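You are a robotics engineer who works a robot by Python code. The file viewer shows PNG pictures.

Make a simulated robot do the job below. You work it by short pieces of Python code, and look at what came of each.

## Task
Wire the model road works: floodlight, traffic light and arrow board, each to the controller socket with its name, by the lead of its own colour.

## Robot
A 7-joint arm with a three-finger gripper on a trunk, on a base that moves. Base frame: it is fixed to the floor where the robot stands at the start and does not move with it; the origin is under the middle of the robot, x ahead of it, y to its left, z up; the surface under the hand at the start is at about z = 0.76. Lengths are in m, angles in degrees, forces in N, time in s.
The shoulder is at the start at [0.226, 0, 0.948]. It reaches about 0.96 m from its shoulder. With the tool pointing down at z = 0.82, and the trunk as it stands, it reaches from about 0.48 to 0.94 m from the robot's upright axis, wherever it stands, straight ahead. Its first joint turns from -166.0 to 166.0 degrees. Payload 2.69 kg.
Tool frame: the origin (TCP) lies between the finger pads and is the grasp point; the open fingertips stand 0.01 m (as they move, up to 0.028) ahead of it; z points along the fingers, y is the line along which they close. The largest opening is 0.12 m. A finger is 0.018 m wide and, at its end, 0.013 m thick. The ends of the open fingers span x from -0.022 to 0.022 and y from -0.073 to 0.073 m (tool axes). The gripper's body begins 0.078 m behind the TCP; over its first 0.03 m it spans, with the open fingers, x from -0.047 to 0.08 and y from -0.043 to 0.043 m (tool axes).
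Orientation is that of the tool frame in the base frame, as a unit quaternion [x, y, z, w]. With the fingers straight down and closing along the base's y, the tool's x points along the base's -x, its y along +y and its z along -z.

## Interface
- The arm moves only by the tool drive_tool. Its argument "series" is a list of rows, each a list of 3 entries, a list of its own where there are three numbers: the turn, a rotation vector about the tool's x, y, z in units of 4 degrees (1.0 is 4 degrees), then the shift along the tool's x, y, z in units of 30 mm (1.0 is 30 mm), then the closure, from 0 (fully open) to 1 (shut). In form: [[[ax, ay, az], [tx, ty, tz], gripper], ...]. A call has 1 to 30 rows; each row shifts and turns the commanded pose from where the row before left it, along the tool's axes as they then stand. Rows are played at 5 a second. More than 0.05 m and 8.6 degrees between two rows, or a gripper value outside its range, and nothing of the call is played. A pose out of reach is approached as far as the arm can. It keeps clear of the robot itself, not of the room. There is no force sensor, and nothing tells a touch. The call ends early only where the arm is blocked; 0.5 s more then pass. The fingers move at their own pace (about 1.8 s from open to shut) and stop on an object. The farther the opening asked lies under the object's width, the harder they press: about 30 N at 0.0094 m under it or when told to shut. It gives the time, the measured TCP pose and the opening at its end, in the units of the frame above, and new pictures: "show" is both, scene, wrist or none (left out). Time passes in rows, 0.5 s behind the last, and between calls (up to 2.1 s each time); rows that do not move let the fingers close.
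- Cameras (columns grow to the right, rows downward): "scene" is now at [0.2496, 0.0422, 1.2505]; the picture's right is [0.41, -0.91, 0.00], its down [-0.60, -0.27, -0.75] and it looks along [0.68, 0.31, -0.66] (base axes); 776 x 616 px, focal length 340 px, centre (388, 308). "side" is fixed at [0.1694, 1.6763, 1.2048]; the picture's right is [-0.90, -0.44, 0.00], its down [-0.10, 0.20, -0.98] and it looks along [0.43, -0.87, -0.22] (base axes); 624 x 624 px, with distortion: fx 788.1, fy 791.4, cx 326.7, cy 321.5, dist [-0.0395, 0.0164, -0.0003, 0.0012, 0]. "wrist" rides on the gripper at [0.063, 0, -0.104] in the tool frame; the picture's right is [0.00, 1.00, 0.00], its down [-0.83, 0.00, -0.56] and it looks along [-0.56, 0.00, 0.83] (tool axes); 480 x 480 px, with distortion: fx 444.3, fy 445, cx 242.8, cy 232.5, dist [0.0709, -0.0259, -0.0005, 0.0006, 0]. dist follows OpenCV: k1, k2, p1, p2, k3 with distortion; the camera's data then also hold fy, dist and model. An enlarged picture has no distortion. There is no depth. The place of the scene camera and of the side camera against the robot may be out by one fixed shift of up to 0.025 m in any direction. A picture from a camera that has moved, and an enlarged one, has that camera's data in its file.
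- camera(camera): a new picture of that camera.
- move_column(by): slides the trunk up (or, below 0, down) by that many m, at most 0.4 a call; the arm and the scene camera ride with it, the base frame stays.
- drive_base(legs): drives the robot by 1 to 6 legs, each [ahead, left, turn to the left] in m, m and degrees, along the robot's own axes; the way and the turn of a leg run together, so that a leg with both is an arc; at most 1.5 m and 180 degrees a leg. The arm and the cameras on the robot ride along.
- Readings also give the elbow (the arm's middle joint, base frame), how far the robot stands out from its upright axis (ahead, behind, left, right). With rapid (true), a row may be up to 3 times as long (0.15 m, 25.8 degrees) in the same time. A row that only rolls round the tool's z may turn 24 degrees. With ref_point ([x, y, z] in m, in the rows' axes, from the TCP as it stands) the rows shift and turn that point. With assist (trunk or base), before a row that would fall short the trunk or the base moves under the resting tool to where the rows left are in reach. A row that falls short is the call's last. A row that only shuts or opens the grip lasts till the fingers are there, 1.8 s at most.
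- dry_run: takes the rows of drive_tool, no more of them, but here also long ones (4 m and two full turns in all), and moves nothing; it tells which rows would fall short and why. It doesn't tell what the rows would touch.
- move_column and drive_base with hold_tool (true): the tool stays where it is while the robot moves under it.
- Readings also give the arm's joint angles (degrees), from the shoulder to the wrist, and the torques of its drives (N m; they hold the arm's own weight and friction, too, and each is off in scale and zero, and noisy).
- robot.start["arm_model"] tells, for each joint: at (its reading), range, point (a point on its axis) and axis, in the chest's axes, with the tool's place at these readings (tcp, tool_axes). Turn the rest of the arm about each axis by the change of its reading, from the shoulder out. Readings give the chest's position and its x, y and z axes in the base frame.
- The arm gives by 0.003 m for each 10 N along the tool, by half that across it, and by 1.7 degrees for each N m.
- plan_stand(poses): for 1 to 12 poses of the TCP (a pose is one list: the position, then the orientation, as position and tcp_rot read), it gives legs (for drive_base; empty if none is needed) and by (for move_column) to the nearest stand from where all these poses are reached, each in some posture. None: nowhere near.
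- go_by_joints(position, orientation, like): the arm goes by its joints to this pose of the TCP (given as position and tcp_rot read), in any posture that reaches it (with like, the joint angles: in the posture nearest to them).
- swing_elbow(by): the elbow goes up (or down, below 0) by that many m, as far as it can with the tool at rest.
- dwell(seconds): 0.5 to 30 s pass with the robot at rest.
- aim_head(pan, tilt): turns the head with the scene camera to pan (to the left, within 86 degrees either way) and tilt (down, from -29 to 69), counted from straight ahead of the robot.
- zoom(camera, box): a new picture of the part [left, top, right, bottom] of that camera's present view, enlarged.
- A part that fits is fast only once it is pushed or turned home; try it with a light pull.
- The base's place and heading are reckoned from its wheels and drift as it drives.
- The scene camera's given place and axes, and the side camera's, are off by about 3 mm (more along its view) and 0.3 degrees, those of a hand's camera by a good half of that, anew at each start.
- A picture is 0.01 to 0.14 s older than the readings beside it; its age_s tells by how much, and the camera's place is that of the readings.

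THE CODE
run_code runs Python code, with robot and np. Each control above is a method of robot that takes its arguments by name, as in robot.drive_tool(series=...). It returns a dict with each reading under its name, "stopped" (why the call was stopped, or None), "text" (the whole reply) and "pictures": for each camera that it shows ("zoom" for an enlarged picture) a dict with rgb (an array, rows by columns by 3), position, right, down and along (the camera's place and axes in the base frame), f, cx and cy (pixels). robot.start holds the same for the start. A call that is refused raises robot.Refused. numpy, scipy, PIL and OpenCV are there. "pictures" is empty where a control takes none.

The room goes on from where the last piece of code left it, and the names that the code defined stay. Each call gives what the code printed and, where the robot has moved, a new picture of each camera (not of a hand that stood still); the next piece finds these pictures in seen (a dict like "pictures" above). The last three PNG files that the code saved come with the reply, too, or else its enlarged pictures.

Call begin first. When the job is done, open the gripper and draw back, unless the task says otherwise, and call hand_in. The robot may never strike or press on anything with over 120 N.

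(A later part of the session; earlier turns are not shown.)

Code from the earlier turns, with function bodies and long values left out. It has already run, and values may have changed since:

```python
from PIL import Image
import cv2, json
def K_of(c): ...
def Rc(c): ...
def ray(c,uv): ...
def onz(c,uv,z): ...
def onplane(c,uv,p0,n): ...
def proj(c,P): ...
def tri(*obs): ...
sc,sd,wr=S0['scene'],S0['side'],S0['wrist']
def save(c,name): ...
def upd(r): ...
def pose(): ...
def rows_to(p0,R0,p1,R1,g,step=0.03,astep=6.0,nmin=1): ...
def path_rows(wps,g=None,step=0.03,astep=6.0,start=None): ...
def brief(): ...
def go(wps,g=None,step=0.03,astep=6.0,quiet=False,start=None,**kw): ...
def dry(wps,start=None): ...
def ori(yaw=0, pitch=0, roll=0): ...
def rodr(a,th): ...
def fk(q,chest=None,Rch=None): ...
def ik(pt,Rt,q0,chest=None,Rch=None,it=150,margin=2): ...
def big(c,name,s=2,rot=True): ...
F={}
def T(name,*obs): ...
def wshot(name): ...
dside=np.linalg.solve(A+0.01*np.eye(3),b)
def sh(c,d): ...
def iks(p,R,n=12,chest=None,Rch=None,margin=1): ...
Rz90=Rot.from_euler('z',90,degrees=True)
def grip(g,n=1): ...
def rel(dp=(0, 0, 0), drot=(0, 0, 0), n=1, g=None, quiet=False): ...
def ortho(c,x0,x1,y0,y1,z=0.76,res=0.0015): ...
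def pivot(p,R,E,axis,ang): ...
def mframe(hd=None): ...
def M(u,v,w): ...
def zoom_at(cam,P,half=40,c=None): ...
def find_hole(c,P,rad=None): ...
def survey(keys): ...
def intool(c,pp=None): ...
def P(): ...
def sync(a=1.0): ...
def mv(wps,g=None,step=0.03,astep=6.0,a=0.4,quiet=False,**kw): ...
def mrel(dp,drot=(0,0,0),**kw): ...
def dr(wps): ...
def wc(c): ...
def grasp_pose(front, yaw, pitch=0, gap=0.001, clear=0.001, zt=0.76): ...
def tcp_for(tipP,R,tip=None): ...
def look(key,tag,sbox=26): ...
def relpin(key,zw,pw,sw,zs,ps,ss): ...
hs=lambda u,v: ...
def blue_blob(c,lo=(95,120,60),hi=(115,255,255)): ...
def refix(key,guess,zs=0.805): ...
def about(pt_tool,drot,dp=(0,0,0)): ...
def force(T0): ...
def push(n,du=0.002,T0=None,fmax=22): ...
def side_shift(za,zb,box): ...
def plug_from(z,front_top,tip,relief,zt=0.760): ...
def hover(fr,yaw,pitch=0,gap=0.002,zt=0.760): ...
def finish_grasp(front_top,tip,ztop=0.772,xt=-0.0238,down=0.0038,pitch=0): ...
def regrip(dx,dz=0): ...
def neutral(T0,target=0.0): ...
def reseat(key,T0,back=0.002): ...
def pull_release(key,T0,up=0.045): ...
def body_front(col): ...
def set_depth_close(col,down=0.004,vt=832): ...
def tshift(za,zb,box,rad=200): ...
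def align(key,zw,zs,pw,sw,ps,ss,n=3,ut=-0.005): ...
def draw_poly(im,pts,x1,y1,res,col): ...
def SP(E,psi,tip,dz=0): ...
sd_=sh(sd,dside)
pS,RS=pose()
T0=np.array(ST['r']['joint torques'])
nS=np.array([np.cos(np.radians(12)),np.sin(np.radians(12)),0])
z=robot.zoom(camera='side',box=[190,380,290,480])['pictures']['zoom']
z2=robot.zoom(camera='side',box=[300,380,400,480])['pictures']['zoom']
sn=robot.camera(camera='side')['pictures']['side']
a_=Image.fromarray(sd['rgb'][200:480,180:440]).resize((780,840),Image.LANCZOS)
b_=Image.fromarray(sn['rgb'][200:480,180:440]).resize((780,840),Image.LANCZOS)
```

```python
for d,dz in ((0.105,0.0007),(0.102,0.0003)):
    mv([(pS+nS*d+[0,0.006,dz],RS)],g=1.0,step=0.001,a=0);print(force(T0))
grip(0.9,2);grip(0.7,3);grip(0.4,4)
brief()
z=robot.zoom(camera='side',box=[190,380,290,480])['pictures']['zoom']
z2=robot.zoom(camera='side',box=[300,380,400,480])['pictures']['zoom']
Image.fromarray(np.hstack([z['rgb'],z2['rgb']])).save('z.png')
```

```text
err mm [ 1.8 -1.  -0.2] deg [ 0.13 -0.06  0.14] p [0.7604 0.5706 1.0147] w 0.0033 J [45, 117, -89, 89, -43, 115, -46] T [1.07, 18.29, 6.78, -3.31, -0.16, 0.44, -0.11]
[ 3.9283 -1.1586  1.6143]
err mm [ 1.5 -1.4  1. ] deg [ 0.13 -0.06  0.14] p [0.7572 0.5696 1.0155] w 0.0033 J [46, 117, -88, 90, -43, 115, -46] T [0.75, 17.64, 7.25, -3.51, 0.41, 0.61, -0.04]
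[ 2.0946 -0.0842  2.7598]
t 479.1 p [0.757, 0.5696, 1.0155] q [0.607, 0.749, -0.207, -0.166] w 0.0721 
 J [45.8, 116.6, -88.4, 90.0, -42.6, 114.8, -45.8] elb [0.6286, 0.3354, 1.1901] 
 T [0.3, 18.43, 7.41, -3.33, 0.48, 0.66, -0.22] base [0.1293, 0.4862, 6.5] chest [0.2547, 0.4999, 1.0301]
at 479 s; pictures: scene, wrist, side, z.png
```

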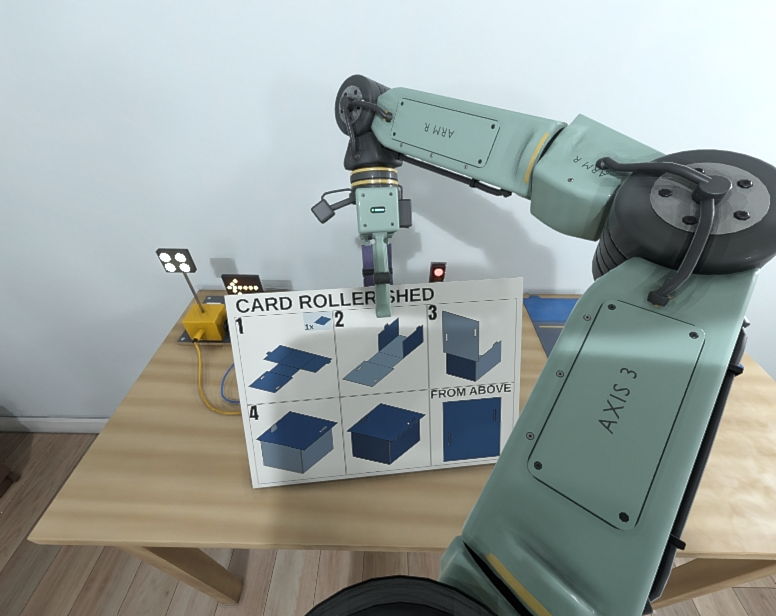

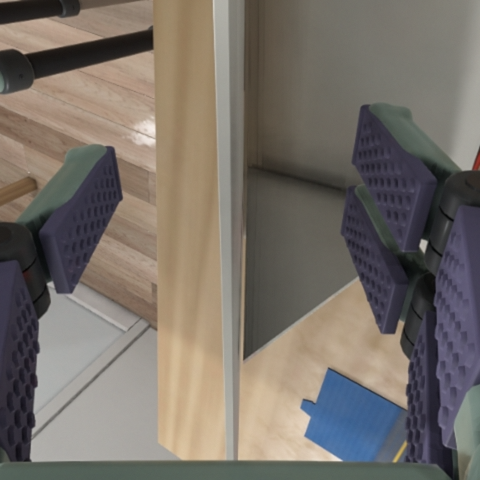

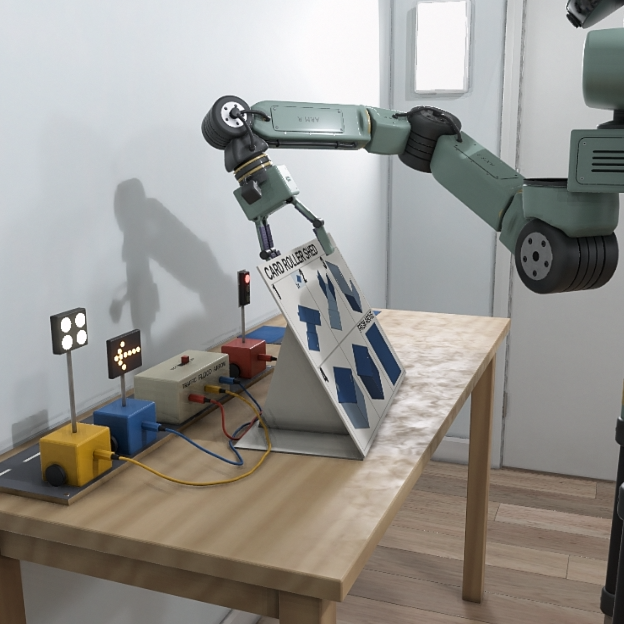

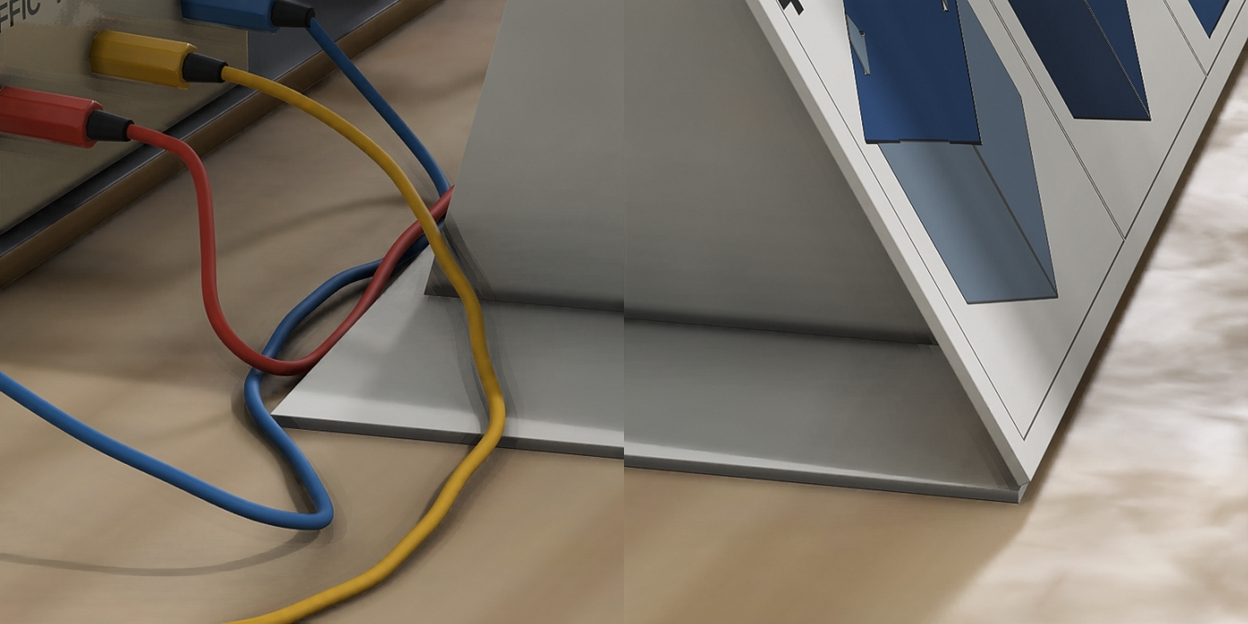

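```python
sync(1.0)
p,R=pose();Ct=p+nS*0.0047+[0,0,0.0114]
w=[(Ct+nS*0.003+[0,0,0.02],ori(12,-20)*Rz90),(Ct+nS*0.012+[0,0,0.075],ori(12,-12)*Rz90)]
if dr(w): mv(w,g=0.4,step=0.012,astep=3)
sn=robot.camera(camera='side')['pictures']['side']
for nm,a_,b_,zz in [('BL',(215.3,446.5),(190+273/6.24,380+415/6.24),0.763),('FL',(344,457.3),(300+(1019-624)/6.24,380+490/6.24),0.763)]:
    A=onz(sd_,a_,zz);B=onz(sd_,b_,zz);print(nm,A.round(4),B.round(4),(B-A).round(4),np.linalg.norm(B-A).round(4))
a_=Image.fromarray(sd['rgb'][200:480,180:440]).resize((780,840),Image.LANCZOS);b_=Image.fromarray(sn['rgb'][200:480,180:440]).resize((780,840),Image.LANCZOS)
Image.fromarray(np.hstack([np.array(a_),np.array(b_)])).save('cmp.png')
```

```text
every row is in reach
err mm [ 1.4  0.8 -0.3] deg [ 0.36 -0.13 -0.2 ] p [0.7747 0.5739 1.1016] w 0.0721 J [51, 121, -74, 90, -49, 113, -46] T [-0.32, 16.28, 6.66, -3.78, 0.21, 0.26, -0.17]
BL [0.7892 0.7929 0.763 ] [0.7654 0.781  0.763 ] [-0.0238 -0.0119  0.    ] 0.0266
FL [0.6063 0.7462 0.763 ] [0.5805 0.7383 0.763 ] [-0.0258 -0.0079  0.    ] 0.027
at 481 s; pictures: scene, wrist, side, cmp.png
```

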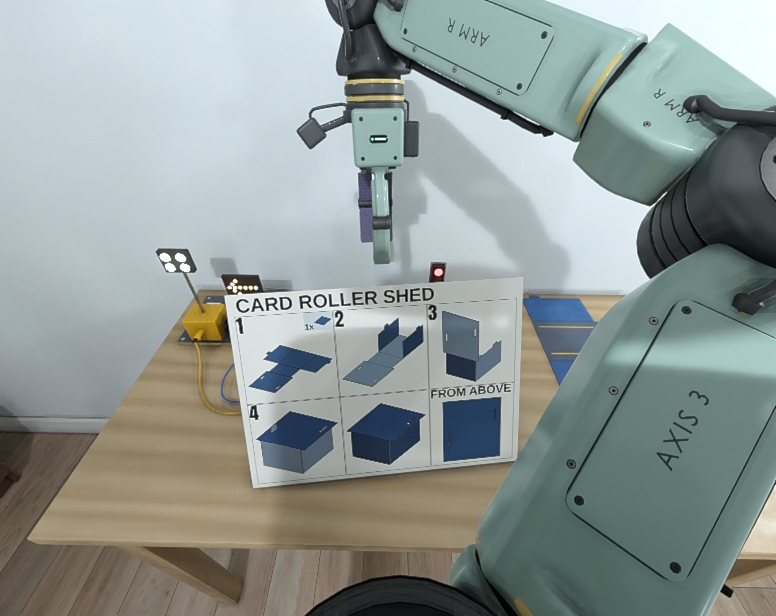

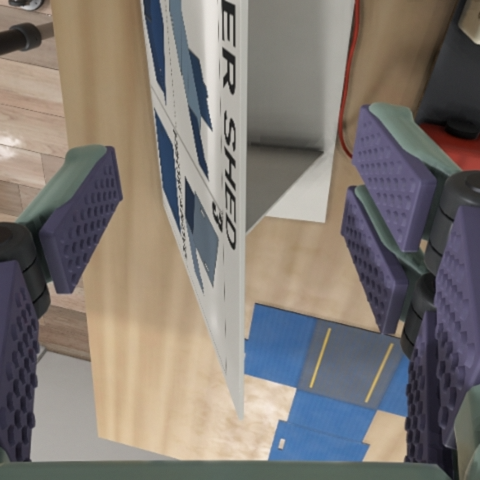

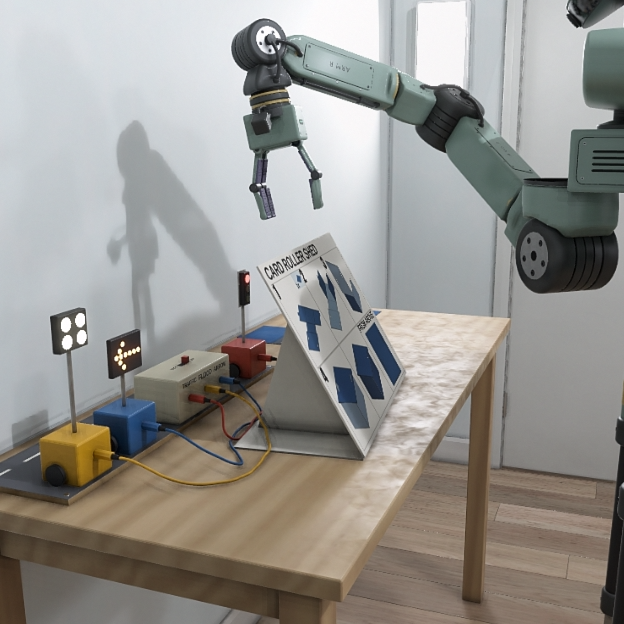

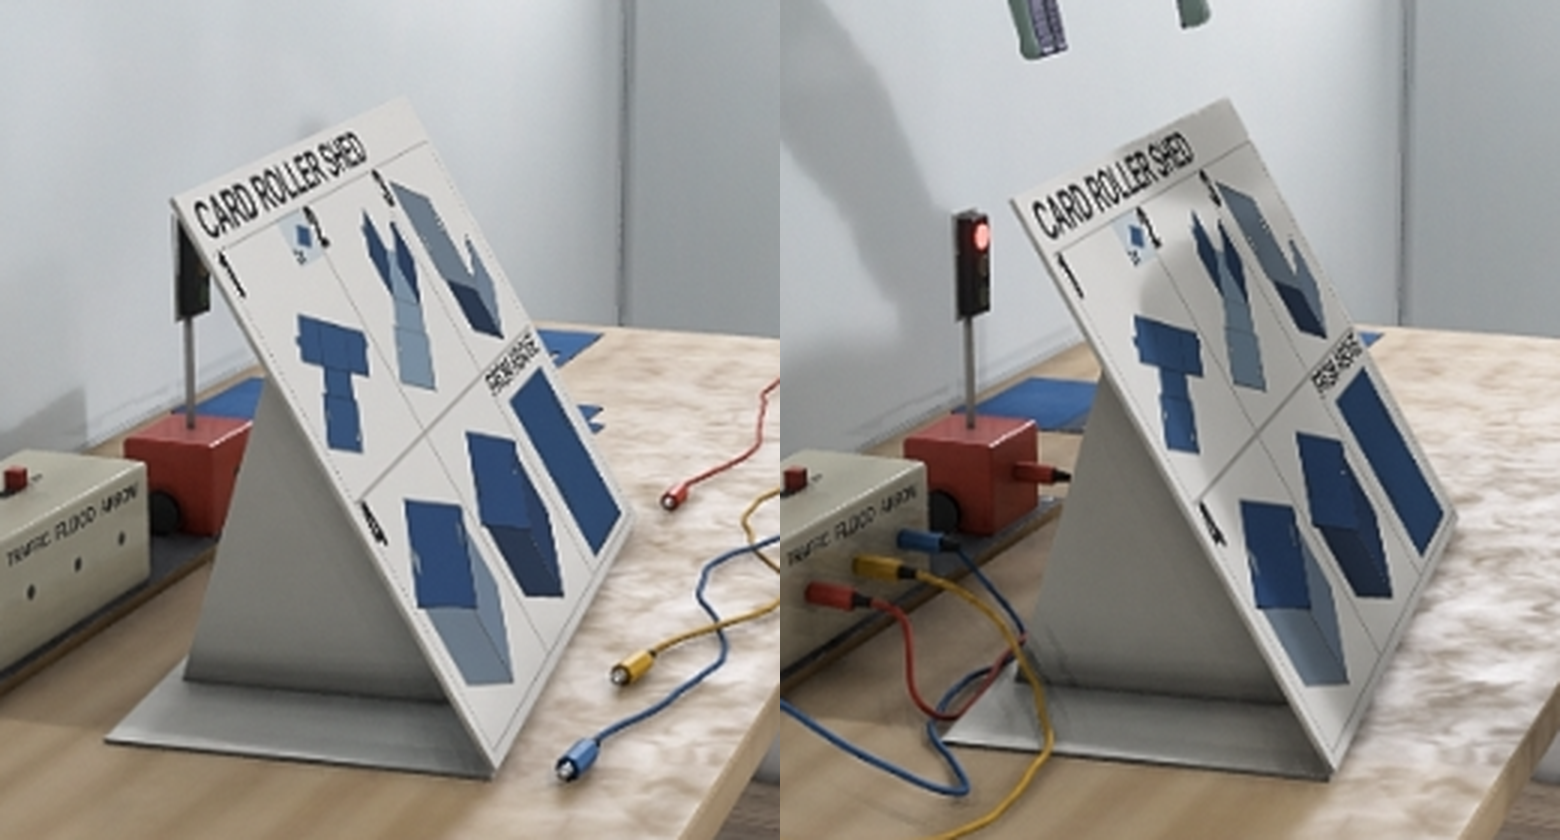

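```python
w=[(np.array([0.80,0.66,1.10]),ori(8,-4)*Rz90),(np.array([0.835,0.80,1.08]),ori(5,2)*Rz90)]
if dr(w): mv(w,g=0.0,step=0.025)
wa=wshot('fin1');big(wa,'w1.png',2)
off=np.array([-0.007,-0.014,0])
ims=[]
for k,hf in (('FLOOD',70),('red',45)):
    zz=zoom_at('wrist',np.array(F[k])+off-[0.015,0,0],hf,wa);ims.append(np.array(Image.fromarray(zz['rgb']).resize((624,624))))
Image.fromarray(np.hstack(ims)).save('zw.png')
ims=[]
for k in ('yellow','blue','FLOOD','red'):
    zz=zoom_at('side',np.array(F[k])-dside-[0.01,0,0],40);ims.append(np.array(Image.fromarray(zz['rgb']).resize((480,480))))
Image.fromarray(np.hstack(ims)).save('zs.png')
```

```text
every row is in reach
err mm [-0.8  1.8 -1.8] deg [-0.34  0.28  0.1 ] p [0.8342 0.8018 1.0782] w 0.1195 J [16, 119, -83, 72, -65, 104, -28] T [0.82, 20.85, 7.48, -3.59, -0.21, -0.06, -0.1]
at 484 s; pictures: scene, wrist, side, w1.png, zw.png, zs.png
```

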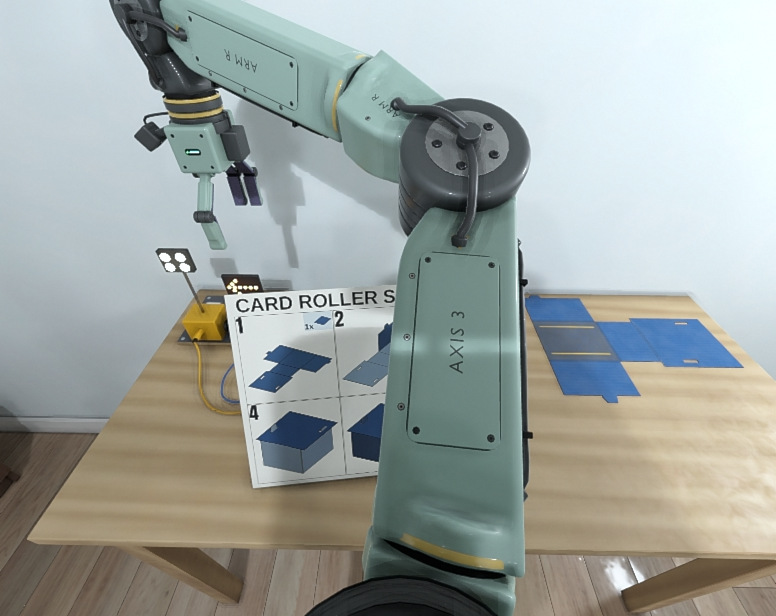

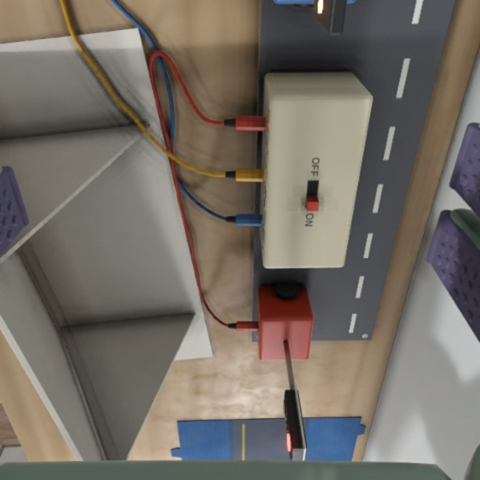

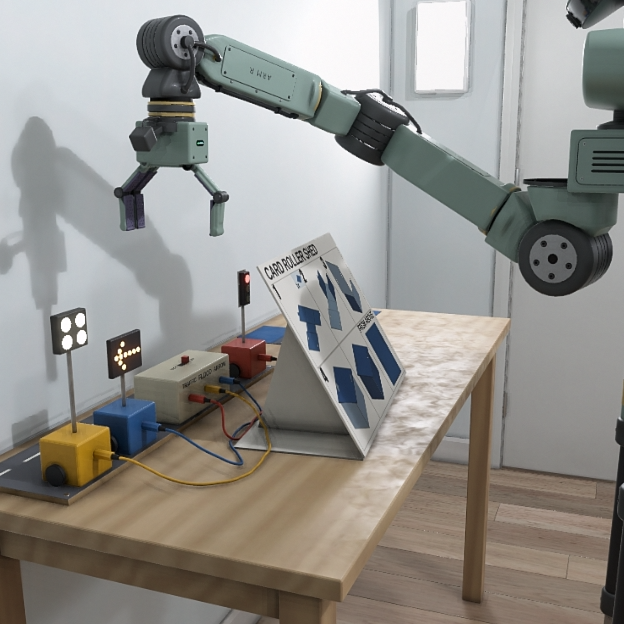

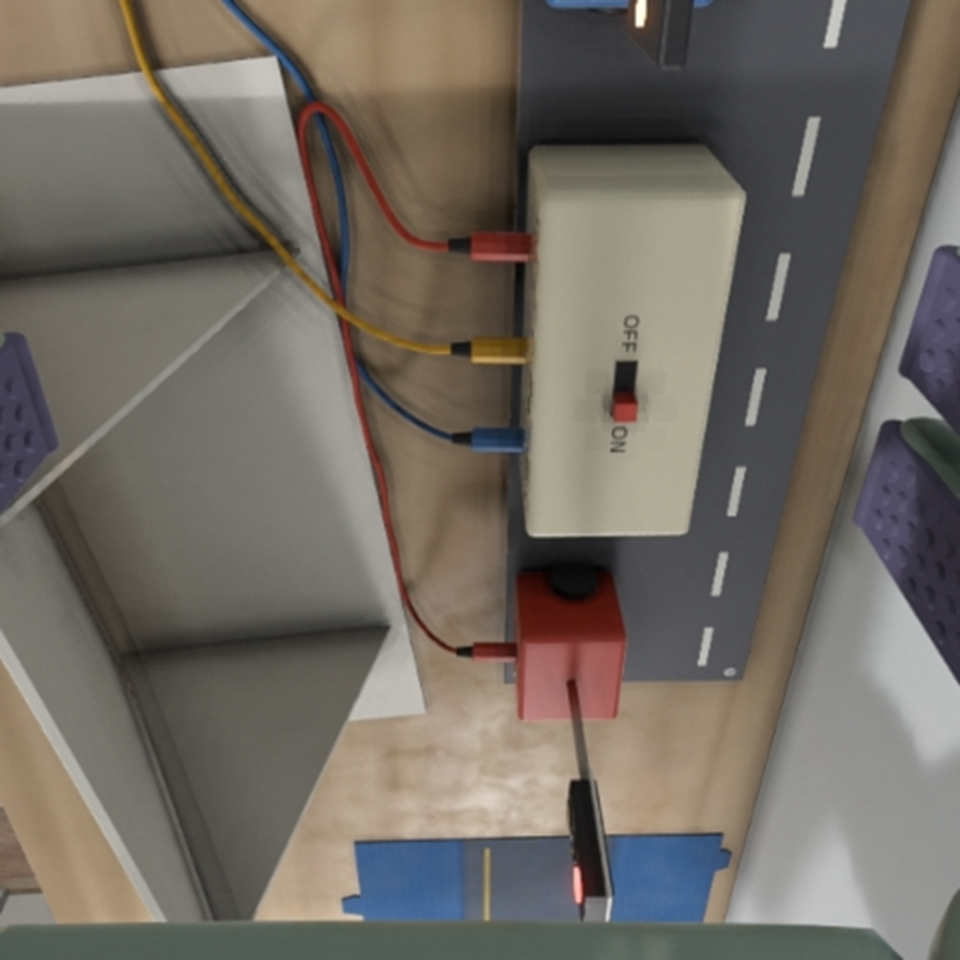

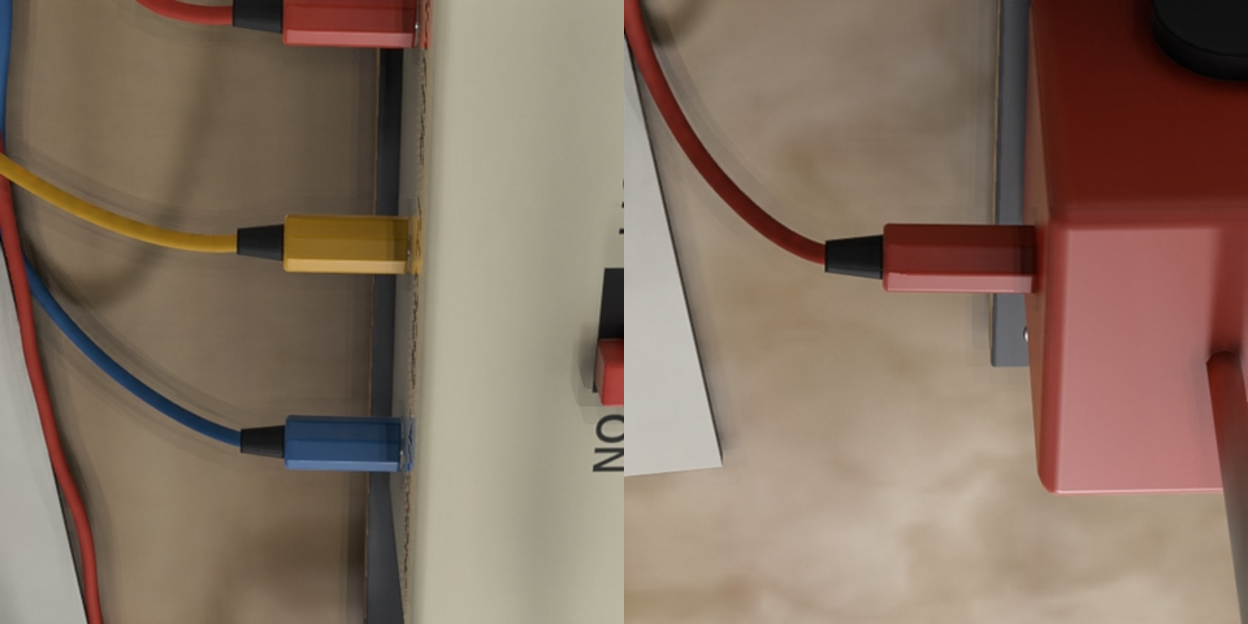

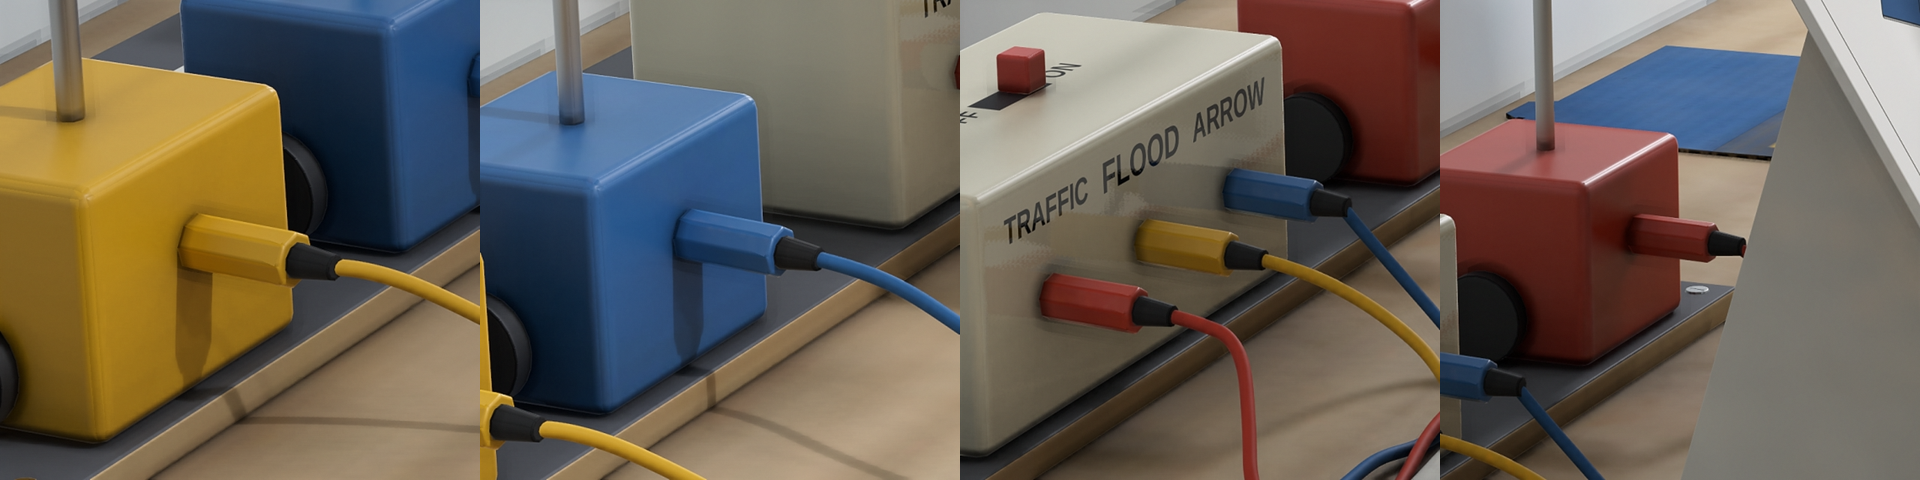

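```python
w=[(np.array([0.78,0.70,1.115]),ori(6,-4)*Rz90),(np.array([0.72,0.56,1.13]),ori(6,-10)*Rz90)]
if dr(w): mv(w,g=0.0,step=0.025)
r=upd(robot.drive_base(legs=[[-0.2,0,0]]));print(r['stopped']);sync()
za=robot.zoom(camera='side',box=[30,220,430,500])['pictures']['zoom']
upd(robot.dwell(seconds=15))
zb=robot.zoom(camera='side',box=[30,220,430,500])['pictures']['zoom']
brief()
Image.fromarray(np.hstack([za['rgb'],zb['rgb']])).save('fin.png')
print(np.abs(cv2.GaussianBlur(za['rgb'].astype(np.float32),(0,0),1.5)-cv2.GaussianBlur(zb['rgb'].astype(np.float32),(0,0),1.5)).max())
```

```text
every row is in reach
err mm [-1.7 -0.4 -1.1] deg [-0.03 -0.33 -0.05] p [0.7183 0.5596 1.1289] w 0.1195 J [58, 120, -62, 98, -46, 115, -33] T [-0.04, 15.26, 6.32, -4.43, 0.2, 0.27, -0.13]
None
t 503.5 p [0.5183, 0.5327, 1.1304] q [0.67, 0.738, -0.066, -0.058] w 0.1195 
 J [58.0, 119.7, -62.0, 97.7, -45.8, 115.5, -32.5] elb [0.364, 0.2666, 1.222] 
 T [0.09, 14.68, 6.61, -4.01, 0.13, 0.16, -0.17] base [-0.0704, 0.4634, 5.9] chest [0.0541, 0.4782, 1.0287]
22.00769
at 503 s; pictures: scene, wrist, side, fin.png
```

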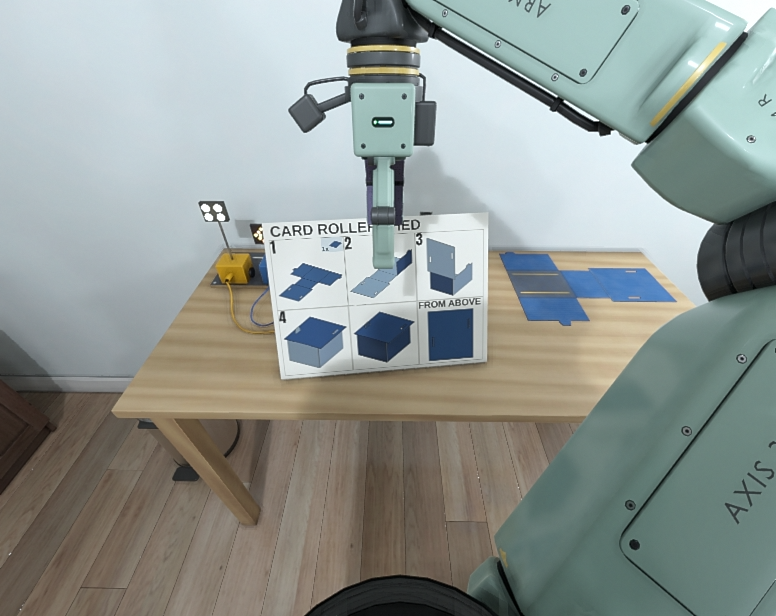

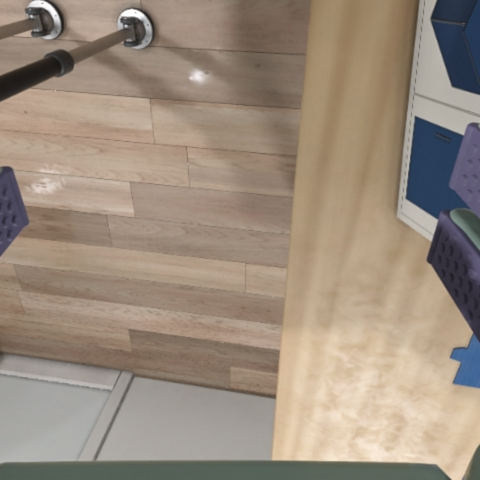

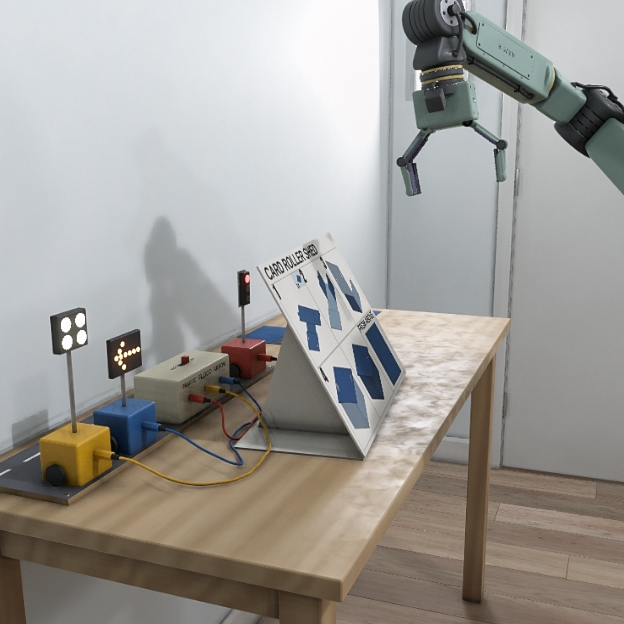

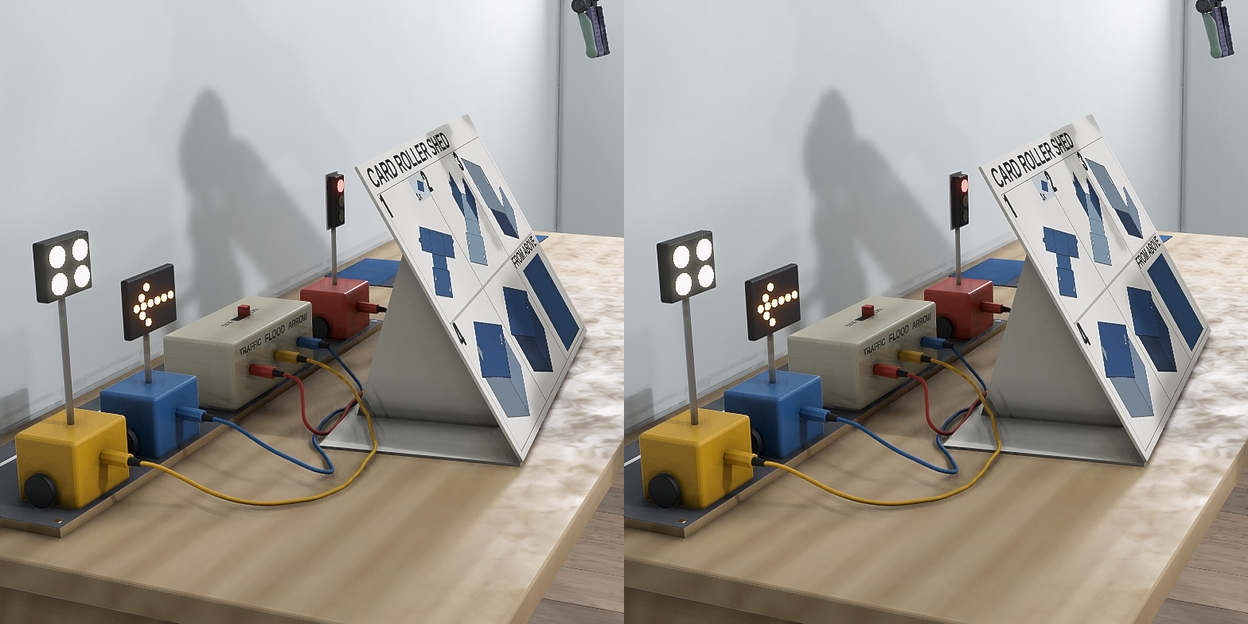

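Request:
hand_in()

```text
Handed in.
```

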